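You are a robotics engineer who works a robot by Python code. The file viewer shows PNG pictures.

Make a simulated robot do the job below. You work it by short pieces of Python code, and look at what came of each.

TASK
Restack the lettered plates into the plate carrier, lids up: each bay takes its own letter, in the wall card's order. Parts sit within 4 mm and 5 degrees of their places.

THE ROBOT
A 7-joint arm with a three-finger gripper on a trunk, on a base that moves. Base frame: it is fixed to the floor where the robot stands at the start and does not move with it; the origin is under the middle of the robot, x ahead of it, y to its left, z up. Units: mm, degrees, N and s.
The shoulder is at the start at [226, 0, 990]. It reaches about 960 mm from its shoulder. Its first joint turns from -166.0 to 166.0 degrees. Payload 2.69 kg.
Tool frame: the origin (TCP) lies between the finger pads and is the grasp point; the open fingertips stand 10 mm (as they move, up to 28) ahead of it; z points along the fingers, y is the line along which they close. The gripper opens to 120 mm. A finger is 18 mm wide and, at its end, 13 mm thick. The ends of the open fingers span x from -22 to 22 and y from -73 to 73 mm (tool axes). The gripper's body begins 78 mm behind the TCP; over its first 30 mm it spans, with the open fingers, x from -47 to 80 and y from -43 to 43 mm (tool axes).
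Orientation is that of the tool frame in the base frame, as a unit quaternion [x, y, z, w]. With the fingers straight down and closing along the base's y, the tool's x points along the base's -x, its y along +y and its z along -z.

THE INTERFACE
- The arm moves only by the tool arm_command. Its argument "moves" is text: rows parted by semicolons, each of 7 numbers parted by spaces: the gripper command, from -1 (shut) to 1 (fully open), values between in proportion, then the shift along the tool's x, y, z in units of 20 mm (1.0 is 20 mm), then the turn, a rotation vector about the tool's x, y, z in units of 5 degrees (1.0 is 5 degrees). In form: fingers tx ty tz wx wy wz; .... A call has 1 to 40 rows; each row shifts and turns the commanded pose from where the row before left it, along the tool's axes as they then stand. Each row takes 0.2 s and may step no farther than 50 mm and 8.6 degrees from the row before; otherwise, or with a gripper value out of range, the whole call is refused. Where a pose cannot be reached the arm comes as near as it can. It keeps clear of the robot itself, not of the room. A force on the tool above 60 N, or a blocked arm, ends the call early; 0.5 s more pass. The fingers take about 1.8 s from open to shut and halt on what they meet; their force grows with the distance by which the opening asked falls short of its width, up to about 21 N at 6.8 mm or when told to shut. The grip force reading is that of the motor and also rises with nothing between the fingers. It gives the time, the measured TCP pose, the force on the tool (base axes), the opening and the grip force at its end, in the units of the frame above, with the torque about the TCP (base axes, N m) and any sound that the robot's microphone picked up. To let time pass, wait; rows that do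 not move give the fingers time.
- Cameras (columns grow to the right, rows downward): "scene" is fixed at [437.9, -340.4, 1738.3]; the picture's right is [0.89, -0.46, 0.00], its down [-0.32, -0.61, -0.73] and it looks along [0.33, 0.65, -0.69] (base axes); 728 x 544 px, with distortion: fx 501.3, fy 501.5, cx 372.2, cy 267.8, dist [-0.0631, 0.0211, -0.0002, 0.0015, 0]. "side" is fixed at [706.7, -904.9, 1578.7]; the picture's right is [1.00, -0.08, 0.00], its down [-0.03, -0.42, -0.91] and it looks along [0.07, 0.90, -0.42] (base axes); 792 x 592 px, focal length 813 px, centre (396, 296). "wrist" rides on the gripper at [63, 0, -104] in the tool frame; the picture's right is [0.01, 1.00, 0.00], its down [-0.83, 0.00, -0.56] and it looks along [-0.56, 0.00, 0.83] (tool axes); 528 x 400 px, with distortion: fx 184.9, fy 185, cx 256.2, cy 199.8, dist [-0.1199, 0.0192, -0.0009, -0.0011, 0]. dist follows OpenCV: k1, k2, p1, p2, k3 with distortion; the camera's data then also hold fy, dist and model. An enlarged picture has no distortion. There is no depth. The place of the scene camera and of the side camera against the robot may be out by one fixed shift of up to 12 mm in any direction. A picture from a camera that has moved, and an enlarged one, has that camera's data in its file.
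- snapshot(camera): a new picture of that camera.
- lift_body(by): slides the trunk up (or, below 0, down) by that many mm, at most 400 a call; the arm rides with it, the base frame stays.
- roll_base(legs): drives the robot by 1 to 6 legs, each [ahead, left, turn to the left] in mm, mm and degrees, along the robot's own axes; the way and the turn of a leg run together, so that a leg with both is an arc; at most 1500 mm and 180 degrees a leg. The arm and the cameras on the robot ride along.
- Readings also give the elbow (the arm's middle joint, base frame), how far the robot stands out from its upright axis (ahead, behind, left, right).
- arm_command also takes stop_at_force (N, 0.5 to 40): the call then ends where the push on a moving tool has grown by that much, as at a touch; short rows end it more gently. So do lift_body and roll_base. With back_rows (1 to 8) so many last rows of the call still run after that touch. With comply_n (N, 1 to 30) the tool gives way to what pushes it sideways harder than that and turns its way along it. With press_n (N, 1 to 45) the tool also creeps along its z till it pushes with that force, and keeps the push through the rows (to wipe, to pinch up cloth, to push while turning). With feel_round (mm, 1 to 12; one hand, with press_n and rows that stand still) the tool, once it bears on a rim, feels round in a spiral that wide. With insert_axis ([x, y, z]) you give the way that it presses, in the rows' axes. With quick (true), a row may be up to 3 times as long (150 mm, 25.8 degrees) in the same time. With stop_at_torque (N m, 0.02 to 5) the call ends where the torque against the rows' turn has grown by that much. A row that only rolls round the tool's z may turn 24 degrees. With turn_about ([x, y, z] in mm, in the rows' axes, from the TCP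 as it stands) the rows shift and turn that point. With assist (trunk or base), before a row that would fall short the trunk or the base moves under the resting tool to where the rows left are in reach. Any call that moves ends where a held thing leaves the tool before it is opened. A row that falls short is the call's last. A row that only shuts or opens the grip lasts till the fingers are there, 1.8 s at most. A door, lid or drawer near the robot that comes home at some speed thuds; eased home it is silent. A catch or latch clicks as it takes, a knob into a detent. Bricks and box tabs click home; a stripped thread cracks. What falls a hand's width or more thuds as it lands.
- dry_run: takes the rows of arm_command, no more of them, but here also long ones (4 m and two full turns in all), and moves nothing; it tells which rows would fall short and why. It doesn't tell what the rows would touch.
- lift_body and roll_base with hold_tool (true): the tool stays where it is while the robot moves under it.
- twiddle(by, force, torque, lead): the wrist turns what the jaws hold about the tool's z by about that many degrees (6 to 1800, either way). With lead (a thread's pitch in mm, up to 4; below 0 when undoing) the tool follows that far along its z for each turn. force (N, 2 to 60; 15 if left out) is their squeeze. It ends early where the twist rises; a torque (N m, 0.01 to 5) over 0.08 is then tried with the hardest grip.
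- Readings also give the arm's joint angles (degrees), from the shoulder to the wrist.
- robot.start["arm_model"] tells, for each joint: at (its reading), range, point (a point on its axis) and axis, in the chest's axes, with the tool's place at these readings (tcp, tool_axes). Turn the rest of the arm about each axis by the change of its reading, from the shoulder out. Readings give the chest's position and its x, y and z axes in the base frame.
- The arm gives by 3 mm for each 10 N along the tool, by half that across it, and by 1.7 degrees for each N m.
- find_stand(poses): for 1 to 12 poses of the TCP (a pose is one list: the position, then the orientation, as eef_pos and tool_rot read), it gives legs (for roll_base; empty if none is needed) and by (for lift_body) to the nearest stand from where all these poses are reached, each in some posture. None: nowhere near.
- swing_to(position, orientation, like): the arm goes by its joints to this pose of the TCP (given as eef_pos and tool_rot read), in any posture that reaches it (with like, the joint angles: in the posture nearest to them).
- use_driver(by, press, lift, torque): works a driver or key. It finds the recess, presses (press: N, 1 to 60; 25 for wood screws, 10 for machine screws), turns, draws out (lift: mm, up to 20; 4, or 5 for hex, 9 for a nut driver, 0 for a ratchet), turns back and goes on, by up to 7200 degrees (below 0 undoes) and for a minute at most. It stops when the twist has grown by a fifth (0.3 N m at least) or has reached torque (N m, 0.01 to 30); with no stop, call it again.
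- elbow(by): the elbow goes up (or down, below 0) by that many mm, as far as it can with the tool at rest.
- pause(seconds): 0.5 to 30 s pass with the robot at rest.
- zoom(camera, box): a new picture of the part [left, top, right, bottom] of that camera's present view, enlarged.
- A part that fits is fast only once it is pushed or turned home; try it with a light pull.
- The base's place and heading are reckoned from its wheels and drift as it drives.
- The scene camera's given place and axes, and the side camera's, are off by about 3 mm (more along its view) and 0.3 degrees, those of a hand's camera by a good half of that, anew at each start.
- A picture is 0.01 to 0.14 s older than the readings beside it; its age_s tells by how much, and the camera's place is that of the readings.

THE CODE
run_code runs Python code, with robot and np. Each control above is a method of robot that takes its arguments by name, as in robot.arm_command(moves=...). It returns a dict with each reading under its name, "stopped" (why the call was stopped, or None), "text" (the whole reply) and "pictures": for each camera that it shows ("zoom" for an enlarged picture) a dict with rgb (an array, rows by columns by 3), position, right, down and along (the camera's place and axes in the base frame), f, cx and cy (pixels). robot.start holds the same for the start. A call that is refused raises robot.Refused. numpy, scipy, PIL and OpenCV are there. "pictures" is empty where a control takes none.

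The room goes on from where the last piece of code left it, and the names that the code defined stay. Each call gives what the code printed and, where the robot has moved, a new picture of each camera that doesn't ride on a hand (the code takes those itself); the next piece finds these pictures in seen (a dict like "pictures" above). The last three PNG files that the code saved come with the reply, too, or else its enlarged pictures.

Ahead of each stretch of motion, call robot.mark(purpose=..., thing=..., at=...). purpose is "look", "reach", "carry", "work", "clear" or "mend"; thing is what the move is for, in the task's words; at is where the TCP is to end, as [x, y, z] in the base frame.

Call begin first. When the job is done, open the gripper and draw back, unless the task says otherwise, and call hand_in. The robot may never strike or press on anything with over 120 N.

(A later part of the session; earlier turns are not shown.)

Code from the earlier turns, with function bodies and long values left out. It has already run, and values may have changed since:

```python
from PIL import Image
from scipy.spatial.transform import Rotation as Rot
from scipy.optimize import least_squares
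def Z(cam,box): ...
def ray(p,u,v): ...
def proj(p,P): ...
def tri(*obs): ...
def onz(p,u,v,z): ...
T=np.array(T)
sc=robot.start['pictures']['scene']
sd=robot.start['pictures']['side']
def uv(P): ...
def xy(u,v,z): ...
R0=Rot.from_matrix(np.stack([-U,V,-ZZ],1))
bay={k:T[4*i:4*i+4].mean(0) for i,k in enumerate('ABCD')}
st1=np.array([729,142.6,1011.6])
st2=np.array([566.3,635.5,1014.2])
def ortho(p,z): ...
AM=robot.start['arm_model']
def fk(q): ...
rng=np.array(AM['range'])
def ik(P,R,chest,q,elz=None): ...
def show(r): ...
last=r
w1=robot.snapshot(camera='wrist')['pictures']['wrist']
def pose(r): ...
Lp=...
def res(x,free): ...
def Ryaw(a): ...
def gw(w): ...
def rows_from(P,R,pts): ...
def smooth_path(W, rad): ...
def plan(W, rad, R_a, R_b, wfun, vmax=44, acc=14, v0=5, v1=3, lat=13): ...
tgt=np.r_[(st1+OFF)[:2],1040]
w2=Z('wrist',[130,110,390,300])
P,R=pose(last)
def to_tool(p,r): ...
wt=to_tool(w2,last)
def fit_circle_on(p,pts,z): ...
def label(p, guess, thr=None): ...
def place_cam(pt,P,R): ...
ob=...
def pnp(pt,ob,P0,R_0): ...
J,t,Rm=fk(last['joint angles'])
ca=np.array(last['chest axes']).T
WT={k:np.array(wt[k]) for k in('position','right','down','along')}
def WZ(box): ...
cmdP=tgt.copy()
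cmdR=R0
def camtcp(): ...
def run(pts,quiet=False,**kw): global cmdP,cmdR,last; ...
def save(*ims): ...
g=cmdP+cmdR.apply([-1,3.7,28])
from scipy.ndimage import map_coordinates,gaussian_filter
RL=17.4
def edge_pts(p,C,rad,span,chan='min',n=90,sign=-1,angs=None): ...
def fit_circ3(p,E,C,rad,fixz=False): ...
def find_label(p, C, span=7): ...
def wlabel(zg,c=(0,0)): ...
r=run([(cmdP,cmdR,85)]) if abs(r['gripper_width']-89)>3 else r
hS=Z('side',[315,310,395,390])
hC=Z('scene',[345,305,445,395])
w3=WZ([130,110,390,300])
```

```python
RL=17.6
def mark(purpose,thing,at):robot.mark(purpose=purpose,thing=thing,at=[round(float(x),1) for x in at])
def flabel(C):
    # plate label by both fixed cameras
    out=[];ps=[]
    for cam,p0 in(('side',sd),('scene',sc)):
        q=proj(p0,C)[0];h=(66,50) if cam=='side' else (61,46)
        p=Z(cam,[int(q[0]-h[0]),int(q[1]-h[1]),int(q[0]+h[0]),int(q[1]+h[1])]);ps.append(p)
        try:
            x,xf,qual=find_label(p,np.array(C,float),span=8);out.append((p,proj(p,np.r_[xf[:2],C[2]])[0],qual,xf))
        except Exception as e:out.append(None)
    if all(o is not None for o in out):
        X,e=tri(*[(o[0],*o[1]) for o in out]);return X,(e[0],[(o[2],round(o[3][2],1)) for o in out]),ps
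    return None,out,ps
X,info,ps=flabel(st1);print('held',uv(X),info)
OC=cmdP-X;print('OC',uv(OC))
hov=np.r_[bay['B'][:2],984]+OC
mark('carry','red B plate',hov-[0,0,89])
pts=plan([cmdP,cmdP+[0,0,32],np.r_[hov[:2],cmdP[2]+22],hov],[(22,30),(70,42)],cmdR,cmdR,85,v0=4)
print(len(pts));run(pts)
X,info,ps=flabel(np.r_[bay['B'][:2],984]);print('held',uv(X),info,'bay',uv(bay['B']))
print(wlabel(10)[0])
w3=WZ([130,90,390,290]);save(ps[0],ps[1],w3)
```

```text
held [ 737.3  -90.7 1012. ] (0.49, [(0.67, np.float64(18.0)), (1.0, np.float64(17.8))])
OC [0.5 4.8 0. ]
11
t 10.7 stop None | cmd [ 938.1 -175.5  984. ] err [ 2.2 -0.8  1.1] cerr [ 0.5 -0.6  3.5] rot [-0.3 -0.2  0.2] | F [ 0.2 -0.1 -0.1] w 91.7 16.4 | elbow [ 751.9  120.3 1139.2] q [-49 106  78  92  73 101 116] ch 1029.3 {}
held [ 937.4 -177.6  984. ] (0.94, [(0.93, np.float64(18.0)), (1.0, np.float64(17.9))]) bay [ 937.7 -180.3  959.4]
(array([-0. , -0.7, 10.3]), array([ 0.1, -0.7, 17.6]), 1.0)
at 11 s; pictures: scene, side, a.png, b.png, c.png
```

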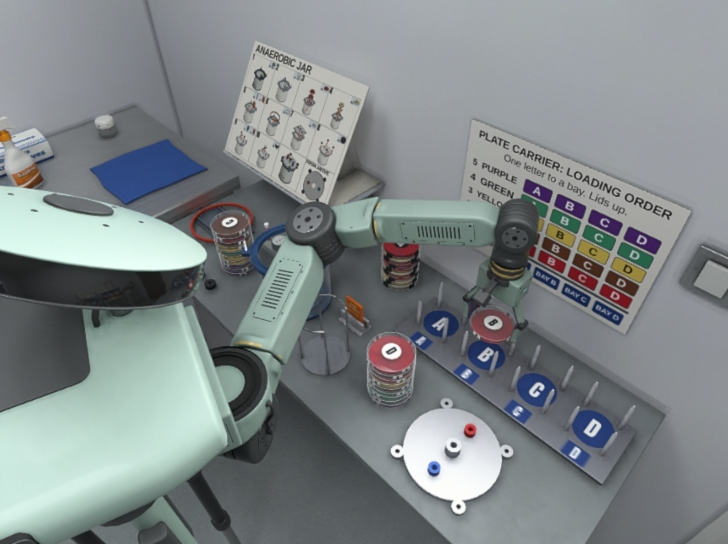

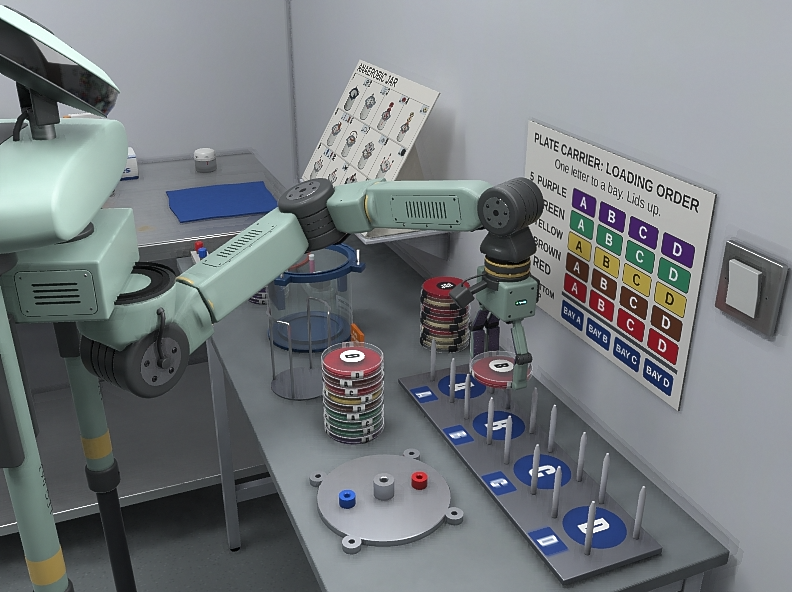

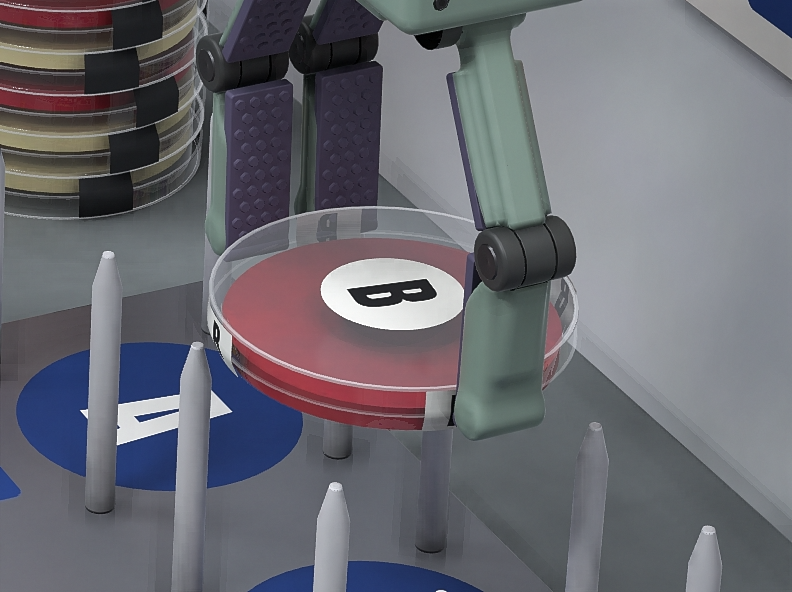

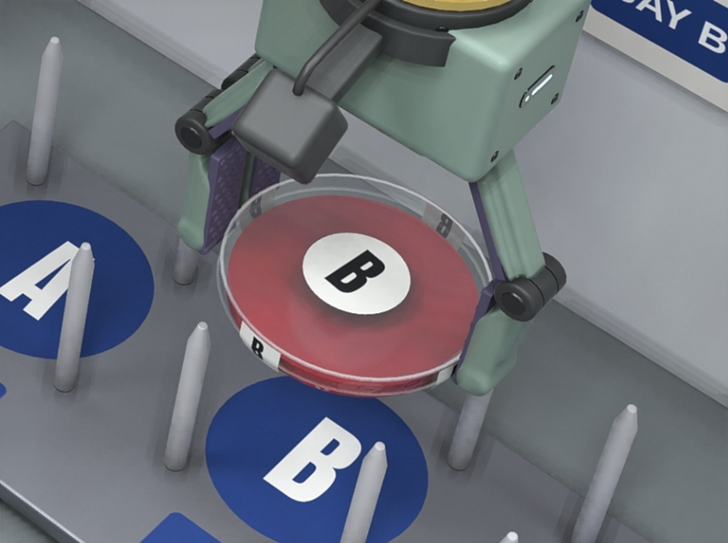

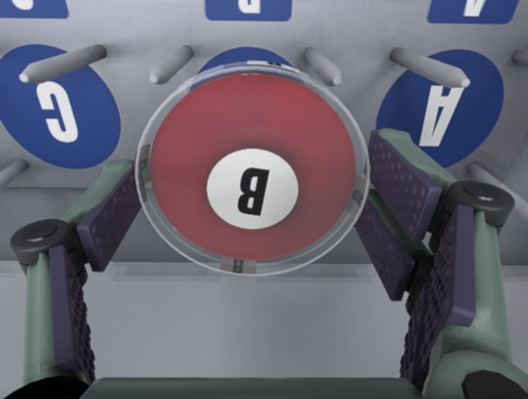

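```python
for a in [(153,79),(337,81),(25,79),(466,83)]:print(onz(w3,*a,34.6))
for a,b,i in [((109,255),(55,41),0),((198,346),(86,246),2),((335,486),(203,325),4)]:pass
for a,b,i in [((109,255),(86,246),2),((198,346),(203,325),4),((335,486),(380,446),6),((596,426),(632,409),7)]:
    X_,e=tri((ps[0],*a),(ps[1],*b));print(i,uv(X_),e,uv(T[i]))
def jac(q):
    J,t,Rm=fk(q);pts=np.array(AM['point'],float);ax=np.array(AM['axis'],float);ax/=np.linalg.norm(ax,axis=1)[:,None]
    M=np.eye(3);cols=[]
    for i in range(7):
        a=M@ax[i];cols.append(np.r_[np.cross(a,t-J[i]),a]);M=M@Rot.from_rotvec(ax[i]*np.radians(q[i]-AM['at'][i])).as_matrix()
    return np.array(cols).T,t,Rm,J
CH=np.array([327.2,111.2,1030.5]);RCH=Rot.from_rotvec([0,0,0.0073])
def sim(q,pts,W=np.ones(7)):
    q=np.array(q,float);out=[]
    for P_,R_,*_ in pts:
        Pl=RCH.inv().apply(P_-CH);Rl=RCH.inv()*R_
        for it in range(30):
            Jm,t,Rm,Jp=jac(q);e=np.r_[Pl-t,(Rl*Rot.from_matrix(Rm).inv()).as_rotvec()]
            n=np.linalg.norm(e[:3])+200*np.linalg.norm(e[3:])
            if n<0.05:break
            e*=min(1,10/n);q=q+np.degrees(W*(np.linalg.pinv(Jm*W)@e))
        out.append((q.copy(),RCH.apply(fk(q)[0][3])+CH))
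    return out
q0_=[-48.9,113.6,58.4,124.2,52.4,99.9,94.5]
o=sim(q0_,plan([[717.9,-10.3,1039],tgt],[],Ryaw(-18),R0,104));print(o[-1][0],uv(o[-1][1]))
o=sim([-74.8,107.5,54.7,126.2,53.9,105.1,100.7],[(g,R0)]);print(o[-1][0],uv(o[-1][1]))
o=sim([-76,105,57,129,57,103,100],pts);print(o[-1][0],uv(o[-1][1]))
o=sim(last['joint angles'],[(cmdP-[0,0,89],R0)]);print(o[-1][0],uv(o[-1][1]))
```

```text
[ 36.2 -39.2  34.6]
[35.6 32.2 34.6]
[ 36.1 -88.8  34.6]
[35.  82.7 34.6]
2 [901.3 -94.1 959.6] [0.85, 0.85] [901.4 -93.1 959.3]
4 [ 901.4 -144.7  959.4] [0.77, 0.77] [ 901.6 -144.3  959.9]
6 [ 900.9 -217.1  959.6] [0.85, 0.85] [ 901.5 -216.8  959.5]
7 [ 932.8 -279.2 1004.5] [0.33, 0.33] [ 974.1 -216.1  958.7]
[-72.5 104.8  53.4 126.1  54.9 108.4  98.1] [ 661.1  238.3 1142.6]
[-75.8 105.5  57.5 129.2  56.7 103.4 100.4] [ 646.6  248.8 1144.9]
[-49.  106.1  77.6  91.6  73.2 101.5 116.4] [ 752.2  123.8 1137.9]
[-50.3  99.9  84.1  97.2  79.4  94.5 114.6] [ 757.7  136.  1095.9]
at 11 s; pictures: none, as the robot has not moved
```

```python
FLOOR=880.0;TABLE=871.8;PITCH=14.0
park=xy(765,-430,TABLE)
seq=[('1','B','red B'),('1','D','red D'),('1','P','brown A'),('1','C','red C'),('2','C','brown C'),('2','A','red A'),('P','A','brown A'),('2','B','brown B'),('2','A','yellow A'),('1','B','yellow B'),('1','D','brown D'),('1','A','green A'),('2','1','green D'),('2','C','yellow C'),('2','D','yellow D'),('1','D','green D'),('1','C','green C'),('1','B','green B'),('1','D','purple D'),('2','B','purple B'),('2','A','purple A'),('2','C','purple C')]
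XY={**{k:bay[k][:2] for k in bay},'1':st1[:2],'2':st2[:2],'P':park[:2]}
BASE={'A':881.0,'B':880.5,'C':880.,'D':879.5,'1':871.6,'2':874.2,'P':871.}
YAW={k:0 for k in XY};YAW['2']=40
def route(a,Pa,b,Pb,cnt,held):
    # waypoints for the plate-top point; heights in camera-frame z
    Pa=np.array(Pa,float);Pb=np.array(Pb,float)
    def free(k):return 984. if k in 'ABCD' else BASE[k]+PITCH*cnt[k]+24
    d=Pb[:2]-Pa[:2];L=np.linalg.norm(d);at=lambda f,z:np.r_[Pa[:2]+d*f,z]
    if '2' in(a,b):
        o,Po,P2=(b,Pb,Pa) if a=='2' else (a,Pa,Pb)
        d=Po[:2]-P2[:2];f=(uv(P2)[1]-(110 if o!='1' else 20))/(uv(P2)[1]-uv(Po)[1])
        zt=1098.;zo=max(free(o),Po[2])+(36 if o!='1' else 60)
        if o=='1':zo=max(zo,1080)
        W=[P2,np.r_[P2[:2],zt],np.r_[P2[:2]+d*f,zt],np.r_[Po[:2],zo],Po]
        rad=[(min(60,zt-P2[2]-8),45),(80,60),(60,min(50,zo-max(free(o)-8,Po[2])))]
        if b=='2':W=W[::-1];rad=[r[::-1] for r in rad[::-1]]
        return W,rad
    # over the pegs and the near stack's top
    za=max(free(a),Pa[2]);zb=max(free(b),Pb[2]);zt=max(za,zb,1000 if 'P' in(a,b) else 0)
    zA=zt+14 if za>=zb else zt+10;zB=zt+14 if zb>=za else zt+10
    lo=lambda k,P_,z:(z-max(free(k)-(10 if k in 'ABCD' else 16),P_[2]))
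    return [Pa,np.r_[Pa[:2],zA],np.r_[Pb[:2],zB],Pb],[(min(lo(a,Pa,zA),60),35),(35,min(lo(b,Pb,zB),60))]
def seg_clear(A,B,rad):
    S=A+(B-A)*np.linspace(0,1,15)[:,None];best=(1e9,'')
    for n,c,r_,top in OBS:
        dh=np.maximum(np.linalg.norm(S[:,:2]-c,axis=1)-r_,0);dz=np.maximum(S[:,2]-top,0)
        best=min(best,(np.hypot(dh,dz).min()-rad,n))
    return best
OBS=[('jar',np.array([659,464.]),104,1047),('rack',xy(705,68,0)[:2],55,1003),('JAR',np.array([906,414.]),45,977),('s2',st2[:2],45,1007),('s1',st1[:2],45,990)]
def clear(q):
    J=RCH.apply(fk(q)[0])+CH
    return min(seg_clear(J[1],J[3],52),seg_clear(J[3],J[3],80),seg_clear(J[3],J[5],50))
def set_elbow(q,z):
    q=np.array(q,float);_,t0,R_0,_=jac(q);P_=RCH.apply(t0)+CH;R_=RCH*Rot.from_matrix(R_0)
    for i in range(400):
        Jm,t,Rm,Jp=jac(q);n=np.linalg.svd(Jm)[2][-1];z0=Jp[3][2]+CH[2]
        if abs(z0-z)<1:break
        s_=np.sign((fk(q+n*0.1)[0][3][2]-Jp[3][2])*(z-z0));q=sim(q+s_*n*0.3,[(P_,R_)])[0][0]
    return q
def simulate(q,i0,cnt,verbose=True):
    cnt=dict(cnt)
    for i in range(i0,len(seq)):
        a,b,n=seq[i];prev=seq[i-1][1]
        top=lambda k:np.r_[XY[k],BASE[k]+PITCH*cnt[k]]
        o=[]
        if i>i0 or i0>0:
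            W,rad=route(prev,top(prev),a,top(a),cnt,False);o=sim(q,plan(W,rad,Ryaw(YAW[prev]),Ryaw(YAW[a]),100));q=o[-1][0]
        Pa=top(a);cnt[a]-=1;Pb=top(b)+[0,0,14]
        W,rad=route(a,Pa,b,Pb,cnt,True);pl=plan(W,rad,Ryaw(YAW[a]),Ryaw(YAW[b]),100);o+=sim(q,pl);q=o[-1][0];cnt[b]+=1
        Q=np.array([x[0] for x in o]);c=min(clear(x[0]) for x in o)
        if verbose:print(i,a,b,len(pl),'clear %.0f %s'%c,'elz %.0f..%.0f'%(min(x[1][2] for x in o),max(x[1][2] for x in o)),'j2max %.0f j4 %.0f..%.0f j6 %.0f j7 %.0f j3 %.0f'%(Q[:,1].max(),Q[:,3].min(),Q[:,3].max(),Q[:,5].max(),Q[:,6].max(),Q[:,2].max()))
cnt={'A':0,'B':1,'C':0,'D':0,'1':9,'2':10,'P':0}
q=set_elbow(last['joint angles'],1215);print(q)
q=sim(q,[(cmdP-[0,0,89],R0)])[0][0];print(q,clear(q))
simulate(q,1,cnt)
```

```text
[-50.8 120.8  91.1  91.5  59.3  87.9 122.3]
[-50.1 115.1  97.7  97.2  65.7  80.  119.1] (np.float64(52.8819958778918), 'jar')
1 1 D 18 clear 58 jar elz 1152..1270 j2max 131 j4 57..131 j6 94 j7 122 j3 108
2 1 P 17 clear 76 s1 elz 1156..1296 j2max 137 j4 57..132 j6 94 j7 116 j3 109
3 1 C 15 clear 73 rack elz 1181..1298 j2max 137 j4 80..133 j6 88 j7 116 j3 108
4 2 C 28 clear 75 rack elz 1172..1274 j2max 132 j4 77..104 j6 107 j7 157 j3 104
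5 2 A 23 clear 49 jar elz 1167..1275 j2max 132 j4 77..104 j6 107 j7 157 j3 103
6 P A 21 clear 54 jar elz 1181..1257 j2max 129 j4 92..101 j6 90 j7 133 j3 105
7 2 B 26 clear 60 jar elz 1163..1260 j2max 129 j4 77..101 j6 107 j7 157 j3 99
8 2 A 23 clear 63 jar elz 1158..1261 j2max 129 j4 77..101 j6 107 j7 157 j3 98
9 1 B 13 clear 67 jar elz 1194..1258 j2max 128 j4 92..135 j6 88 j7 133 j3 98
10 1 D 18 clear 80 s1 elz 1163..1277 j2max 132 j4 58..136 j6 92 j7 123 j3 110
11 1 A 13 clear 77 jar elz 1167..1279 j2max 133 j4 58..137 j6 92 j7 134 j3 109
12 2 1 25 clear 81 jar elz 1161..1324 j2max 144 j4 77..137 j6 105 j7 158 j3 92
13 2 C 29 clear 85 rack elz 1156..1324 j2max 143 j4 77..136 j6 105 j7 158 j3 106
14 2 D 32 clear 87 rack elz 1152..1302 j2max 138 j4 57..106 j6 105 j7 158 j3 111
15 1 D 18 clear 91 s1 elz 1178..1294 j2max 137 j4 58..137 j6 91 j7 117 j3 112
16 1 C 16 clear 93 rack elz 1185..1298 j2max 137 j4 58..138 j6 90 j7 119 j3 111
17 1 B 15 clear 95 s1 elz 1221..1297 j2max 137 j4 80..139 j6 85 j7 126 j3 107
18 1 D 18 clear 81 s1 elz 1191..1308 j2max 140 j4 58..139 j6 90 j7 126 j3 114
19 2 B 26 clear 88 jar elz 1172..1322 j2max 144 j4 57..106 j6 101 j7 161 j3 113
20 2 A 24 clear 78 jar elz 1168..1296 j2max 137 j4 77..101 j6 101 j7 161 j3 101
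21 2 C 29 clear 67 s2 elz 1163..1311 j2max 141 j4 77..104 j6 101 j7 161 j3 109
at 11 s; pictures: none, as the robot has not moved
```

```python
def sim(q,pts):
    q=np.array(q,float);out=[];lo=rng[:,0]+3;hi=rng[:,1]-3
    for P_,R_,*_ in pts:
        Pl=RCH.inv().apply(P_-CH);Rl=RCH.inv()*R_
        for it in range(30):
            Jm,t,Rm,Jp=jac(q);e=np.r_[Pl-t,(Rl*Rot.from_matrix(Rm).inv()).as_rotvec()]
            n=np.linalg.norm(e[:3])+200*np.linalg.norm(e[3:])
            if n<0.05:break
            e*=min(1,10/n);dq=np.degrees(np.linalg.pinv(Jm)@e)
            bad=((q+dq>hi)&(dq>0))|((q+dq<lo)&(dq<0))
            if bad.any():
                W=np.where(bad,0.02,1);dq=np.degrees(W*(np.linalg.pinv(Jm*W)@e))
            q=q+dq
        out.append((q.copy(),RCH.apply(fk(q)[0][3])+CH))
    return out
last=robot.elbow(by=72);show(last)
X,info,ps=flabel(np.r_[bay['B'][:2],984]);print('held',uv(X),info,'bay',uv(bay['B']))
d=np.r_[bay['B'][:2]-X[:2],0];print('corr',uv(d))
assert np.linalg.norm(d)<5
zf=cmdP[2]+(895.0-X[2])
c=cmdP+d
pts=[(cmdP+d*0.7-[0,0,2.5],cmdR,85),(c-[0,0,7],cmdR,85)]+[(np.r_[c[:2],z],cmdR,85) for z in np.linspace(c[2]-7,zf+3,9)[1:]]
run(pts,stop_at_force=4)
X,info,ps=flabel(np.r_[bay['B'][:2],898]);print('held',uv(X),info,'bay',uv(bay['B']))
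print(wlabel(10)[0])
w3=WZ([130,90,390,290]);save(ps[0],ps[1],w3)
```

```text
{'stopped': None, 'clock': 11.6, 'eef_pos': [947.6, 124.0, 983.8], 'tool_rot': [-0.157, 0.988, -0.001, 0.001], 'wrist_force': [-0.5, 0.2, -0.5], 'gripper_width': 91.7, 'finger_force': 16.8, 'joint angles': [-50.5, 119.2, 90.0, 91.5, 60.9, 89.2, 121.5], 'elbow': [652.4, 332.2, 1207.7], 'chest position': [329.5, 111.9, 1031.0]}
held [ 937.2 -178.   983.1] (0.97, [(0.93, np.float64(18.0)), (1.0, np.float64(17.8))]) bay [ 937.7 -180.3  959.4]
corr [ 0.4 -2.3  0. ]
t 15.5 stop None | cmd [ 938.6 -177.8  898.9] err [ 1.6 -2.8  0.8] cerr [ 0.3 -1.   2. ] rot [-0.1 -0.   0.2] | F [ 0.6  0.6 -0.2] w 91.7 16.0 | elbow [ 753.2  126.5 1143.1] q [-50 108  91  96  72  87 116] ch 1030.7 {}
held [ 938.4 -181.4  898.2] (0.81, [(0.61, np.float64(18.0)), (0.87, np.float64(17.9))]) bay [ 937.7 -180.3  959.4]
(array([-0. , -0.7, 10.3]), array([ 0.2, -0.7, 17.6]), 1.0)
at 16 s; pictures: scene, side, a.png, b.png, c.png
```

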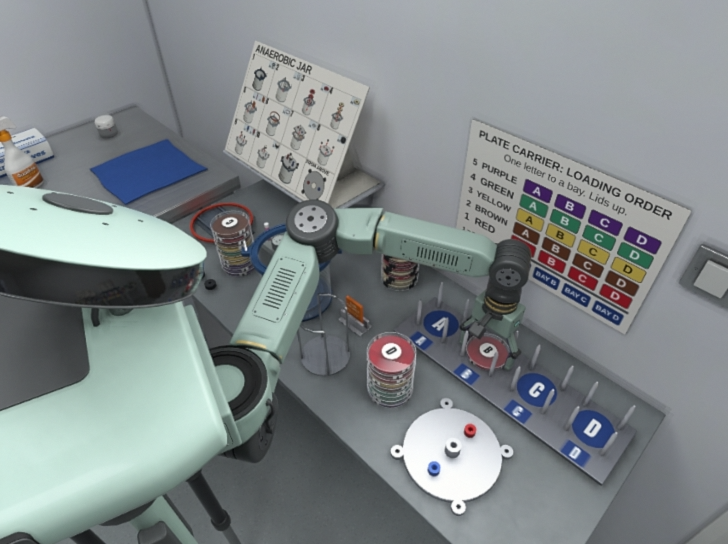

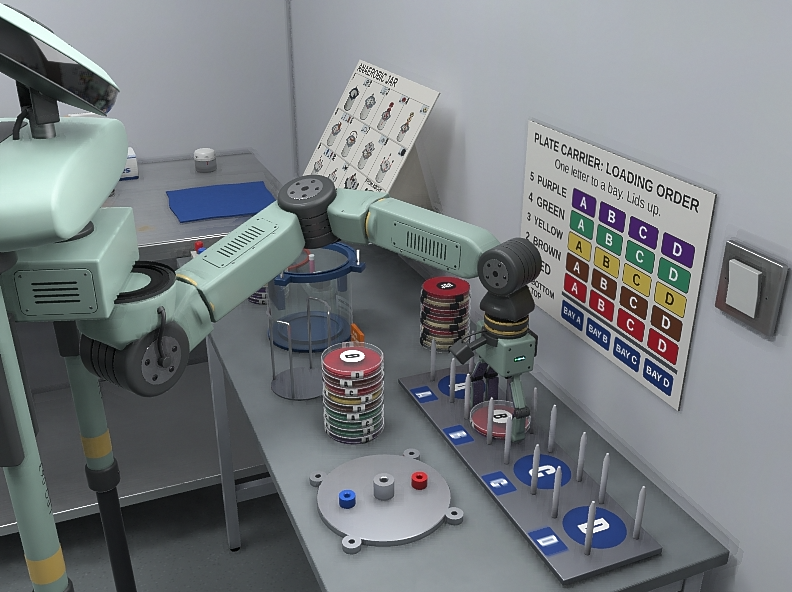

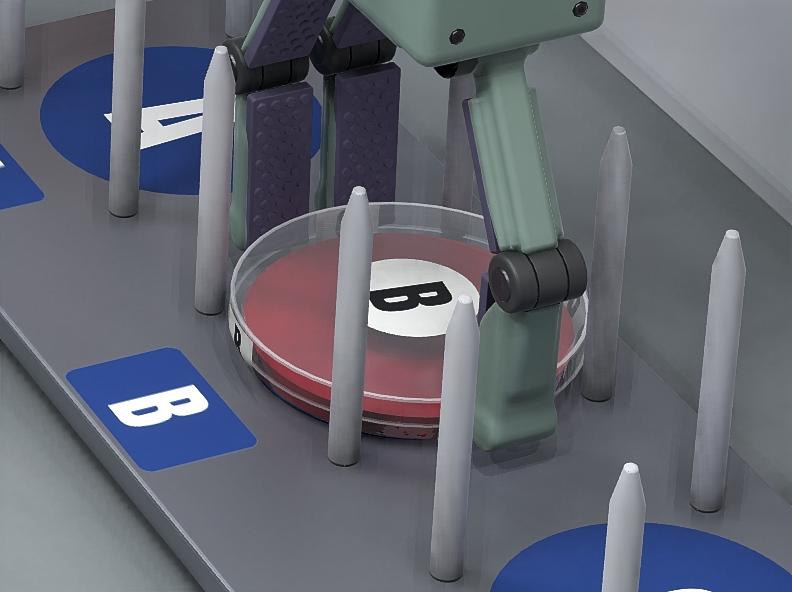

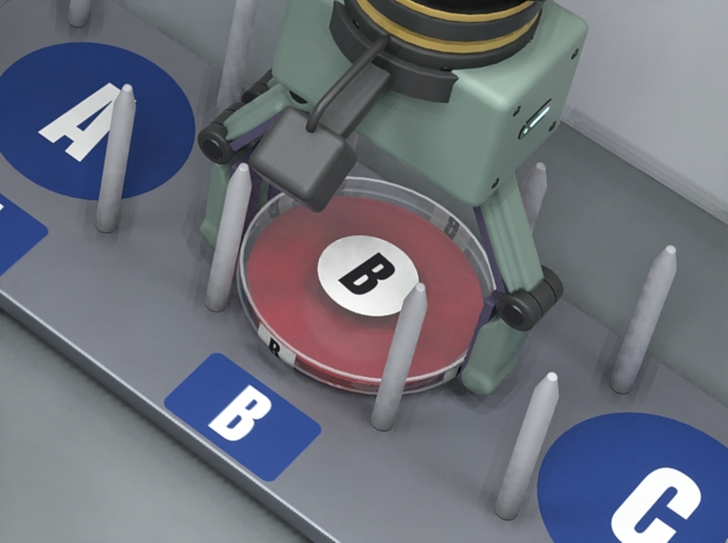

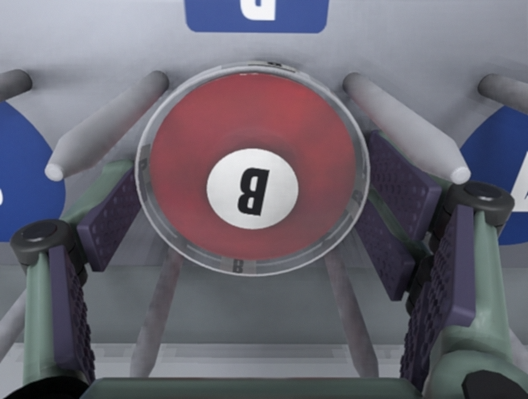

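```python
c=cmdP+xy(-0.6,0.9,0)
r=run([(c-[0,0,z],cmdR,85) for z in (2,3.5,5,6.5)],stop_at_force=2.5)
print(r['text'])
X,info,ps=flabel(np.r_[bay['B'][:2],894]);print('held',uv(X),info,'bay',uv(bay['B']))
print(wlabel(10)[0])
ge=Z('side',[240,150,400,300]);save(ps[0],ge)
```

```text
t 16.8 stop stopped in row 4: the force on the tool changed by as much as was asked; the commanded pose now lies on the row's line, as far along as the tool got | cmd [ 938.  -176.9  892.4] err [ 2.1 -1.6  5. ] cerr [ 1.  -2.   6.1] rot [-0.2 -0.1  0.1] | F [-0.4  0.8  1.3] w 91.7 16.3 | elbow [ 748.   129.9 1141.3] q [-50 108  91  97  72  87 116] ch 1030.7 {}
clock: 16.8
eef_pos: [949.2, 121.2, 897.4]
tool_rot: [-0.157, 0.988, -0.002, 0.001]
wrist_force: [-0.6, 0.6, 1.3]
ft_torque: [-0.01, 0.0, -0.01]
gripper_width: 91.7
finger_force: 16.3
joint angles: [-50.3, 108.0, 91.1, 96.9, 72.3, 86.7, 116.4]
elbow: [671.1, 355.0, 1141.3]
joints allow a turn about the tool's z of: [50.0, -290.0]
trunk travel left (down, up): [-608.0, 5.0]
robot x, y, heading: [204.0, 112.3, 0.4]
stands out: [798.0, 306.0, 316.0, 306.0]
chest position: [329.7, 112.1, 1030.7]
chest axes: [[1.0, 0.0073, 0.0001], [-0.0073, 1.0, 0.0], [-0.0001, 0.0, 1.0]]
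stopped in row 4: the force on the tool changed by as much as was asked; the commanded pose now lies on the row's line, as far along as the tool got
held [ 555.3 -405.5 1543.5] (83.95, [(0.68, np.float64(67078.4)), (0.89, np.float64(17.9))]) bay [ 937.7 -180.3  959.4]
(array([-0. , -0.7, 10.3]), array([ 0.2, -0.7, 17.6]), 1.0)
at 17 s; pictures: scene, side, a.png, b.png
```

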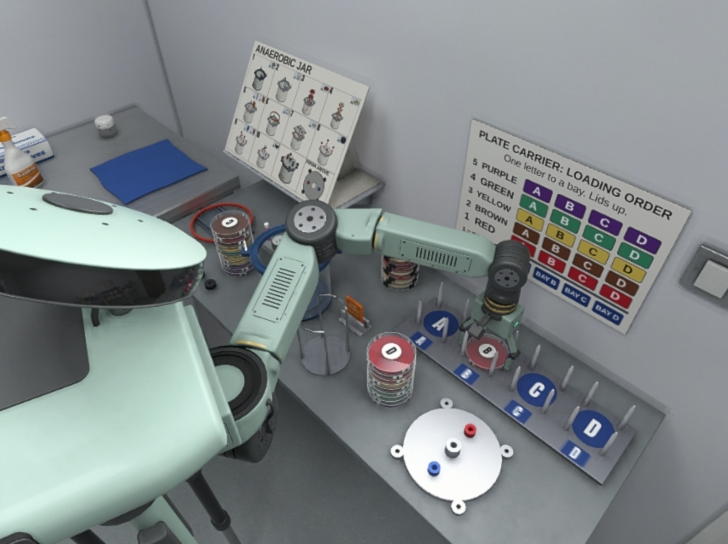

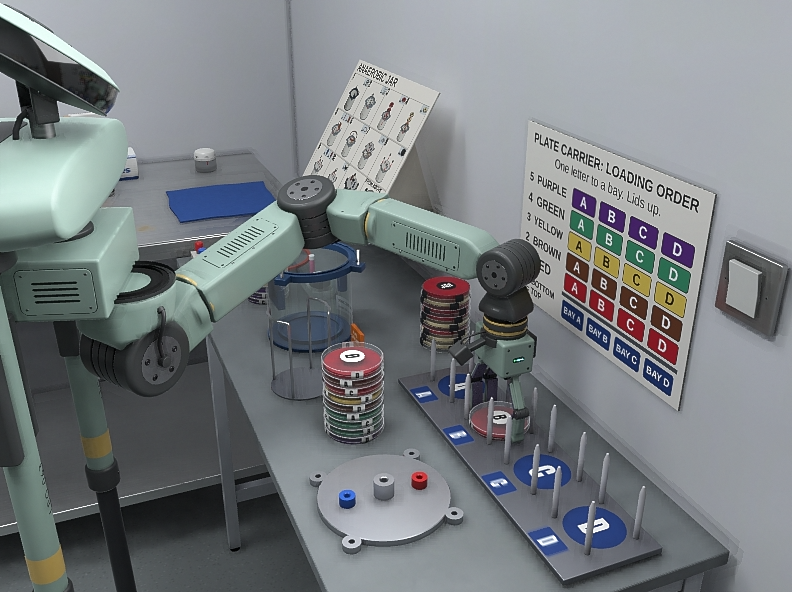

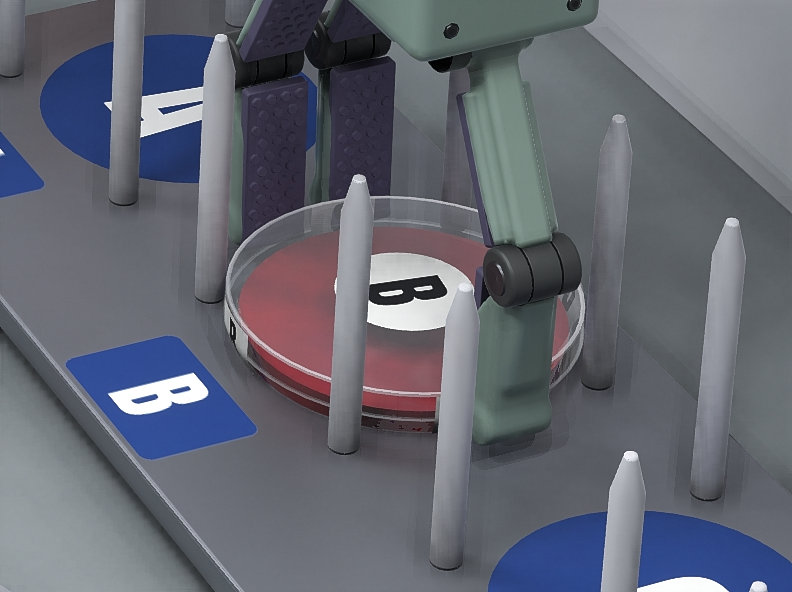

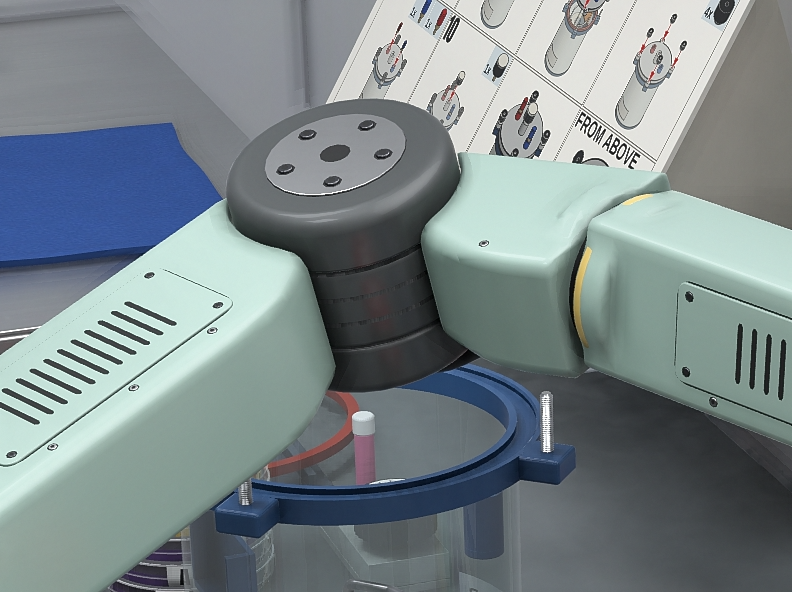

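```python
cmdP[2]=896.4
def sim(q,pts,soft=True):
    q=np.array(q,float);out=[];lo=rng[:,0]+2;hi=rng[:,1]-2
    shi=rng[:,1]-np.array([16,16,16,6,16,10,16]);slo=rng[:,0]+16
    for P_,R_,*_ in pts:
        Pl=RCH.inv().apply(P_-CH);Rl=RCH.inv()*R_
        if soft:
            Jm=jac(q)[0];n=np.linalg.svd(Jm)[2][-1];gq=-(np.maximum(q-shi,0)+np.minimum(q-slo,0))
            q=q+n*np.clip((n@gq)*0.8,-3,3)
        for it in range(30):
            Jm,t,Rm,Jp=jac(q);e=np.r_[Pl-t,(Rl*Rot.from_matrix(Rm).inv()).as_rotvec()]
            n=np.linalg.norm(e[:3])+200*np.linalg.norm(e[3:])
            if n<0.2:break
            e*=min(1,25/n);dq=np.degrees(np.linalg.pinv(Jm)@e)
            bad=((q+dq>hi)&(dq>0))|((q+dq<lo)&(dq<0))
            if bad.any():
                W=np.where(bad,0.02,1);dq=np.degrees(W*(np.linalg.pinv(Jm*W)@e))
            q=q+dq
        out.append((q.copy(),RCH.apply(fk(q)[0][3])+CH))
    return out
def clear(q):
    J=RCH.apply(fk(q)[0])+CH
    return min(seg_clear(J[1],J[3],52),seg_clear(J[3],J[3],72),seg_clear(J[3],J[5],50))
CH0=CH.copy()
import time;t0=time.time()
def quick_eval(su,sv):
    global CH
    CH=np.r_[(xy(su,sv,0)-[100,0.7,0])[:2],1030.7]
    q=sim(last['joint angles'],[(np.r_[XY['B'],990],R0)]*3)[-1][0];out=[]
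    for k,z in [('1',886),('A',895),('B',895),('C',895),('D',895),('2',888),('A',895)]:
        zt=1098 if '2' in (k,out[-1][0] if out else '') else 1030
        Rk=Ryaw(YAW[k]);qq=sim(q,[(np.r_[XY[k],zt],Rk)]*4)[-1][0]
        o=sim(qq,[(np.r_[XY[k],h],Rk) for h in np.linspace(zt,z,6)]);q=sim(o[-1][0],[(np.r_[XY[k],h],Rk) for h in np.linspace(z,zt,5)])[-1][0]
        c=min(clear(x[0]) for x in o);out.append((k,int(c[0]),c[1],'z%d'%o[-1][1][2],'j4 %d'%qq[3],'j6 %d'%qq[5],'j7 %d'%qq[6]))
    return out
for su,sv in [(445,-30),(410,-130),(440,-150),(400,-100),(460,-180)]:
    print(su,sv);[print('   ',o) for o in quick_eval(su,sv)]
CH=CH0;print(time.time()-t0)
```

```text
445 -30
    ('1', -12, 'jar', 'z1102', 'j4 127', 'j6 101', 'j7 102')
    ('A', -29, 'jar', 'z1089', 'j4 93', 'j6 106', 'j7 127')
    ('B', -26, 'jar', 'z1092', 'j4 88', 'j6 105', 'j7 117')
    ('C', 16, 'rack', 'z1091', 'j4 76', 'j6 105', 'j7 111')
    ('D', 29, 's1', 'z1091', 'j4 53', 'j6 106', 'j7 113')
    ('2', 61, 's2', 'z1084', 'j4 72', 'j6 112', 'j7 157')
    ('A', -23, 'jar', 'z1095', 'j4 84', 'j6 108', 'j7 132')
410 -130
    ('1', 56, 'rack', 'z1095', 'j4 123', 'j6 103', 'j7 122')
    ('A', 0, 'jar', 'z1090', 'j4 84', 'j6 105', 'j7 143')
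    ('B', 8, 'jar', 'z1091', 'j4 84', 'j6 105', 'j7 130')
    ('C', 19, 'rack', 'z1091', 'j4 78', 'j6 105', 'j7 121')
    ('D', 29, 's1', 'z1091', 'j4 63', 'j6 106', 'j7 117')
    ('2', 45, 'jar', 'z1058', 'j4 29', 'j6 115', 'j7 183')
    ('A', 1, 'jar', 'z1093', 'j4 75', 'j6 110', 'j7 147')
440 -150
    ('1', 57, 'rack', 'z1094', 'j4 127', 'j6 103', 'j7 124')
    ('A', -1, 'jar', 'z1090', 'j4 90', 'j6 105', 'j7 143')
    ('B', 0, 'jar', 'z1092', 'j4 91', 'j6 104', 'j7 128')
    ('C', 20, 'rack', 'z1092', 'j4 86', 'j6 105', 'j7 117')
    ('D', 30, 's1', 'z1091', 'j4 74', 'j6 105', 'j7 112')
    ('2', 38, 'jar', 'z1052', 'j4 26', 'j6 128', 'j7 200')
    ('A', 1, 'jar', 'z1094', 'j4 81', 'j6 108', 'j7 147')
400 -100
    ('1', 51, 'jar', 'z1096', 'j4 121', 'j6 102', 'j7 118')
    ('A', -11, 'jar', 'z1090', 'j4 82', 'j6 106', 'j7 141')
    ('B', 1, 'jar', 'z1091', 'j4 81', 'j6 105', 'j7 129')
    ('C', 19, 'rack', 'z1091', 'j4 72', 'j6 105', 'j7 121')
    ('D', 29, 's1', 'z1091', 'j4 54', 'j6 106', 'j7 120')
    ('2', 54, 'jar', 'z1066', 'j4 43', 'j6 115', 'j7 173')
    ('A', -12, 'jar', 'z1089', 'j4 73', 'j6 112', 'j7 144')
460 -180
    ('1', 55, 'rack', 'z1081', 'j4 128', 'j6 105', 'j7 128')
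    ('A', 9, 'jar', 'z1090', 'j4 93', 'j6 105', 'j7 145')
    ('B', 6, 'jar', 'z1093', 'j4 96', 'j6 104', 'j7 129')
    ('C', 21, 'rack', 'z1093', 'j4 93', 'j6 104', 'j7 117')
    ('D', 30, 's1', 'z1092', 'j4 82', 'j6 105', 'j7 109')
    ('2', 21, 'jar', 'z1032', 'j4 -84', 'j6 113', 'j7 210')
    ('A', 153, 's1', 'z1318', 'j4 -782', 'j6 96', 'j7 -184')
3.259361982345581
at 17 s; pictures: none, as the robot has not moved
```

```python
def find_label_z(p,C,span=7,RLf=17.9):
    C=np.array(C,float)
    m=gaussian_filter(p['rgb'].astype(float).min(2),1.0);a=np.linspace(0,2*np.pi,48,endpoint=False);ring=np.c_[np.cos(a),np.sin(a),0*a];best=None
    for dx in np.arange(-span,span+.1,1):
        for dy in np.arange(-span,span+.1,1):
            c=C+[dx,dy,0];qi=proj(p,c+ring*(RLf-1.5));qo=proj(p,c+ring*(RLf+1.5))
            sc_=np.mean(np.clip(map_coordinates(m,qi.T[::-1],order=1)-map_coordinates(m,qo.T[::-1],order=1),-30,60))
            if best is None or sc_>best[0]:best=(sc_,c)
    c=best[1];o=np.array(p['position'])
    for sp in(2.5,1.2):
        E=edge_pts(p,c,RLf,sp)
        if len(E)<12:return c,0.
        Q=np.array([onz(p,*e,C[2])[:2] for e in E])
        s=least_squares(lambda x:np.linalg.norm(Q-x,axis=1)-RLf,c[:2],loss='cauchy',f_scale=0.2);c=np.r_[s.x,C[2]]
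    return c,float(np.sum(np.abs(s.fun)<0.4)/90)
def flabel(C,span=7):
    res={};ps=[]
    for cam,p0 in(('side',sd),('scene',sc)):
        q=proj(p0,C)[0];h=(66,50) if cam=='side' else (61,46)
        p=Z(cam,[int(q[0]-h[0]),int(q[1]-h[1]),int(q[0]+h[0]),int(q[1]+h[1])]);ps.append(p)
        c,ql=find_label_z(p,C,span,18.0 if cam=='side' else 17.8);res[cam]=(p,c,ql)
    good=[k for k in res if res[k][2]>0.45];info={k:round(res[k][2],2) for k in res}
    if len(good)==2:
        X,e=tri(*[(res[k][0],*proj(res[k][0],res[k][1])[0]) for k in good]);info['e']=e[0]
        if e[0]<2:return X,info,ps
        good=['scene']
    if len(good)==1:
        info['only']=good[0];return res[good[0]][1],info,ps
    return None,info,ps
OPEN=104;SHUT=85
OCs={k:xy(0.5,4.8,0) for k in XY};OCs['B']=xy(0.4,3.0,0.8)
def topof(k):return np.r_[XY[k],BASE[k]+PITCH*cnt[k]]
def checked(pts):
    o=sim(last['joint angles'],pts);c=min(clear(x[0]) for x in o)
    print('  rows',len(pts),'pred clear %.0f %s'%c,'end elbow',uv(o[-1][1]),'j7max %.0f j6max %.0f'%(max(x[0][6] for x in o),max(x[0][5] for x in o)));return c[0],o
def reach(prev,a,name,hover=0,minclear=10):
    global Xpick
    X,info,ps=flabel(topof(a));print('next',name,None if X is None else uv(X),info)
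    if X is None:X=topof(a)
    Xpick=X
    G=X+OCs[a]
    W,rad=route(prev,cmdP,a,G+[0,0,hover],cnt,False)
    pts=plan(W,rad,cmdR,Ryaw(YAW[a]),OPEN)
    c,o=checked(pts);assert c>minclear
    mark('reach',name+' plate',G);run(pts)
    (x,xf,ql),p=wlabel(10+hover);print('  label in tool',x,xf,ql);return x,ps,p
def letgo(name):
    mark('clear',name+' plate',cmdP);run([(cmdP,cmdR,OPEN)],quiet=True)
letgo('red B')
cnt={'A':0,'B':1,'C':0,'D':0,'1':9,'2':10,'P':0}
x,ps,p=reach('B','1','red D')
X,info,psb=flabel(np.r_[XY['B'],895.5]);print('B placed',uv(X),info,uv(bay['B']))
save(psb[0],WZ([130,90,390,290]),Z('side',[315,315,395,395]))
```

```text
next red D [737.3 -88.7 997.9] {'side': 1.0, 'scene': 1.0, 'e': 0.47}
  rows 14 pred clear 24 jar end elbow [ 643.8  252.8 1140.2] j7max 119 j6max 105
t 20.5 stop None | cmd [737.8 -83.9 997.9] err [ 0.9 -0.5  0.1] cerr [ 0.3 -0.3  2.1] rot [-0.2  0.   0.1] | F [ 0.2 -0.5 -0.8] w 104.6 0.0 | elbow [ 622.3  255.5 1169.9] q [-80 110  61 131  56  97 104] ch 1030.7 {}
  label in tool [-0.2 -2.2 11.6] [ 0.6 -2.2 17.4] 0.99
B placed [ 937.4 -177.9  896. ] {'side': 0.66, 'scene': 1.0, 'e': 0.89} [ 937.7 -180.3  959.4]
at 21 s; pictures: scene, side, a.png, b.png, c.png
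```

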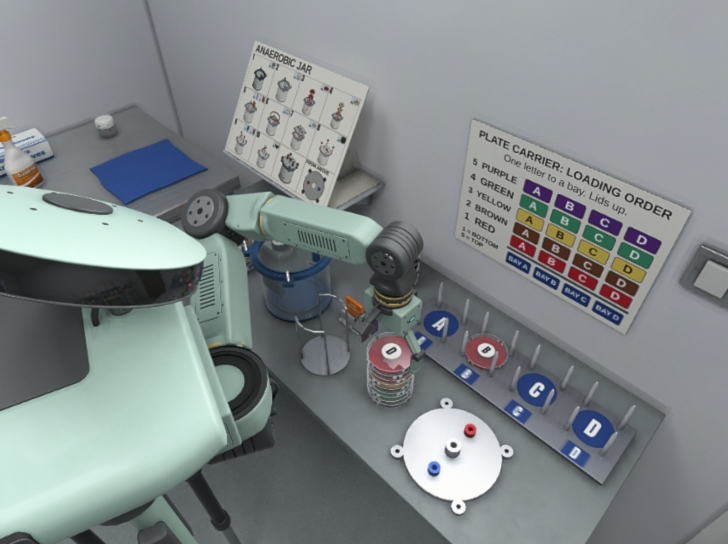

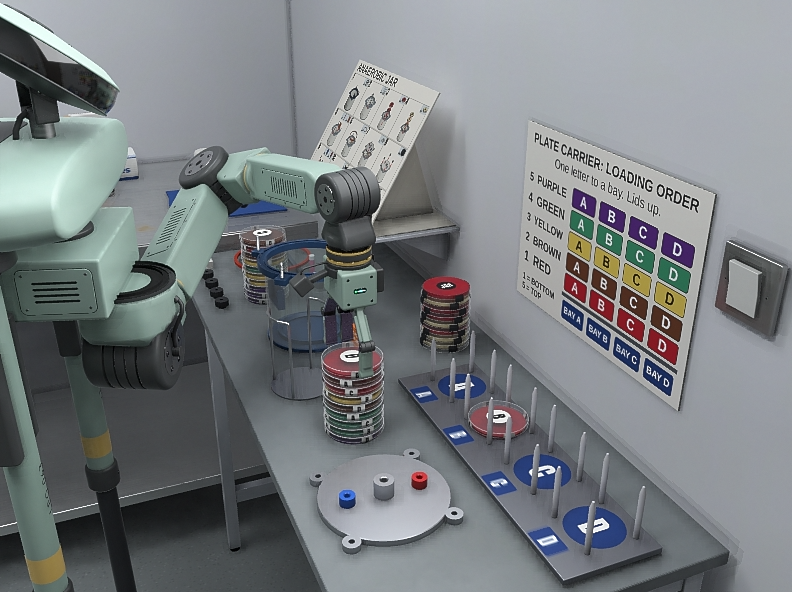

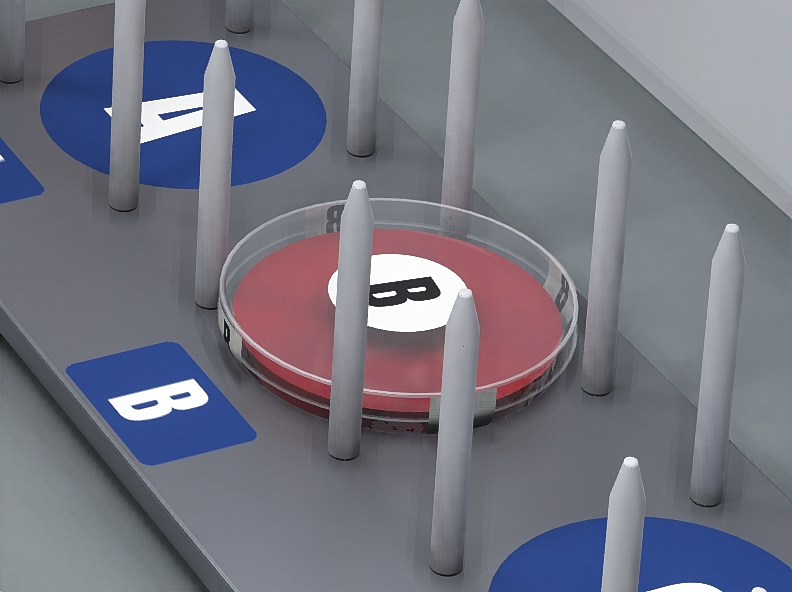

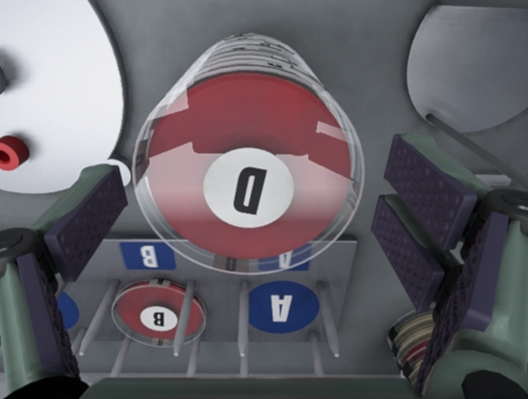

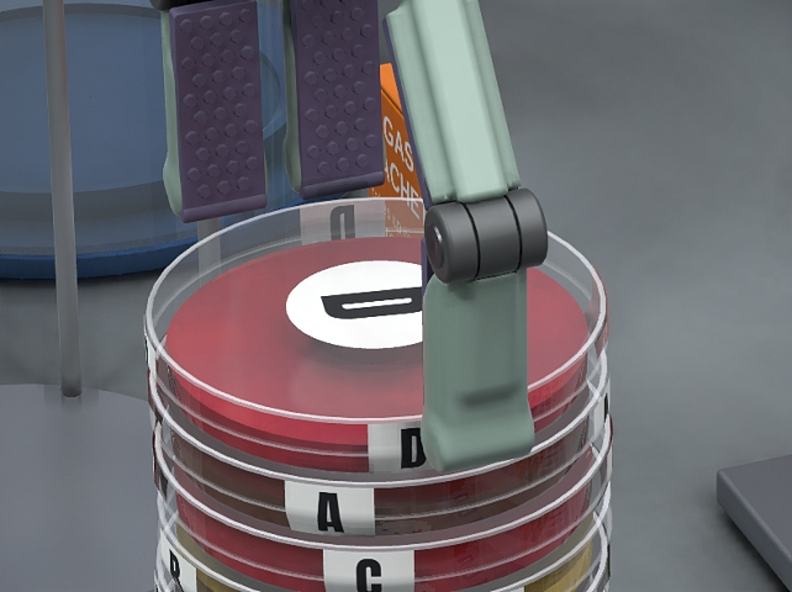

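```python
SHUT=86.5
def learn(k,x,hover=0,gain=0.8):
    e=cmdR.apply(x-np.array([0,-0.7,10+hover]));OCs[k]=OCs[k]+gain*e;return e
def grip(a,name):
    global inhand
    r=run([(cmdP,cmdR,SHUT)],quiet=True)
    (x,xf,ql),p=wlabel(10);inhand=x.copy();print('  grip',r['gripper_width'],r['finger_force'],'inhand',x,ql)
    assert 88<r['gripper_width']<94 and r['finger_force']>6
    cnt[a]-=1
BIAS=xy(0,-0.7,0)
def hover_z(b):return 984. if b in 'ABCD' else BASE[b]+PITCH*(cnt[b]+1)+10
def carry(a,b,name,minclear=10):
    global Xh
    Rb=Ryaw(YAW[b]);ih=Rb.apply(inhand-np.array([0,-0.7,10]))
    H=np.r_[XY[b],hover_z(b)]+BIAS
    G=H+OCs[b]-ih
    W,rad=route(a,cmdP,b,G,cnt,True)
    pts=plan(W,rad,cmdR,Rb,SHUT,v0=4)
    c,o=checked(pts);assert c>minclear
    mark('carry',name+' plate',G+[0,0,topof(b)[2]+14-H[2]]);run(pts)
    (x,xf,ql),p=wlabel(10);print('  inhand',x,ql,'width',last['gripper_width'])
    Xh,info,ps=flabel(H,span=8);print('  over',b,None if Xh is None else uv(Xh-H),info)
    if Xh is not None and 'only' not in info:OCs[b]=OCs[b]-0.8*(Xh-H)
    return ps
for k in OCs:
    if k!='1':OCs[k]=OCs[k]+[0,0,-0.5]
learn('1',x)
for k in 'ACD':OCs[k]=xy(0.4,2.2,0)
BASE.update({'A':882.2,'B':881.8,'C':881.4,'D':881.0})
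grip('1','red D')
ps=carry('1','D','red D')
save(ps[0],ps[1],WZ([130,90,390,290]))
```

```text
grip 91.5 12.4 inhand [-0.1 -0.5 11.8] 0.99
  rows 15 pred clear 59 jar end elbow [ 775.5 -113.3 1136.3] j7max 112 j6max 105
t 25.1 stop None | cmd [ 938.2 -425.   985.8] err [ 0.4 -1.5  0.8] cerr [-1.4 -1.2  3.8] rot [-0.2 -0.1  0.1] | F [ 0.1  1.5 -0.5] w 91.5 11.8 | elbow [ 773.3 -111.5 1147.4] q [ -9 109  89  58  74 100 112] ch 1031.4 {}
  inhand [-0.  -0.5 11.7] 1.0 width 91.5
  over D [-0.9  1.  -1. ] {'side': 1.0, 'scene': 1.0, 'e': 0.96}
at 25 s; pictures: scene, side, a.png, b.png, c.png
```

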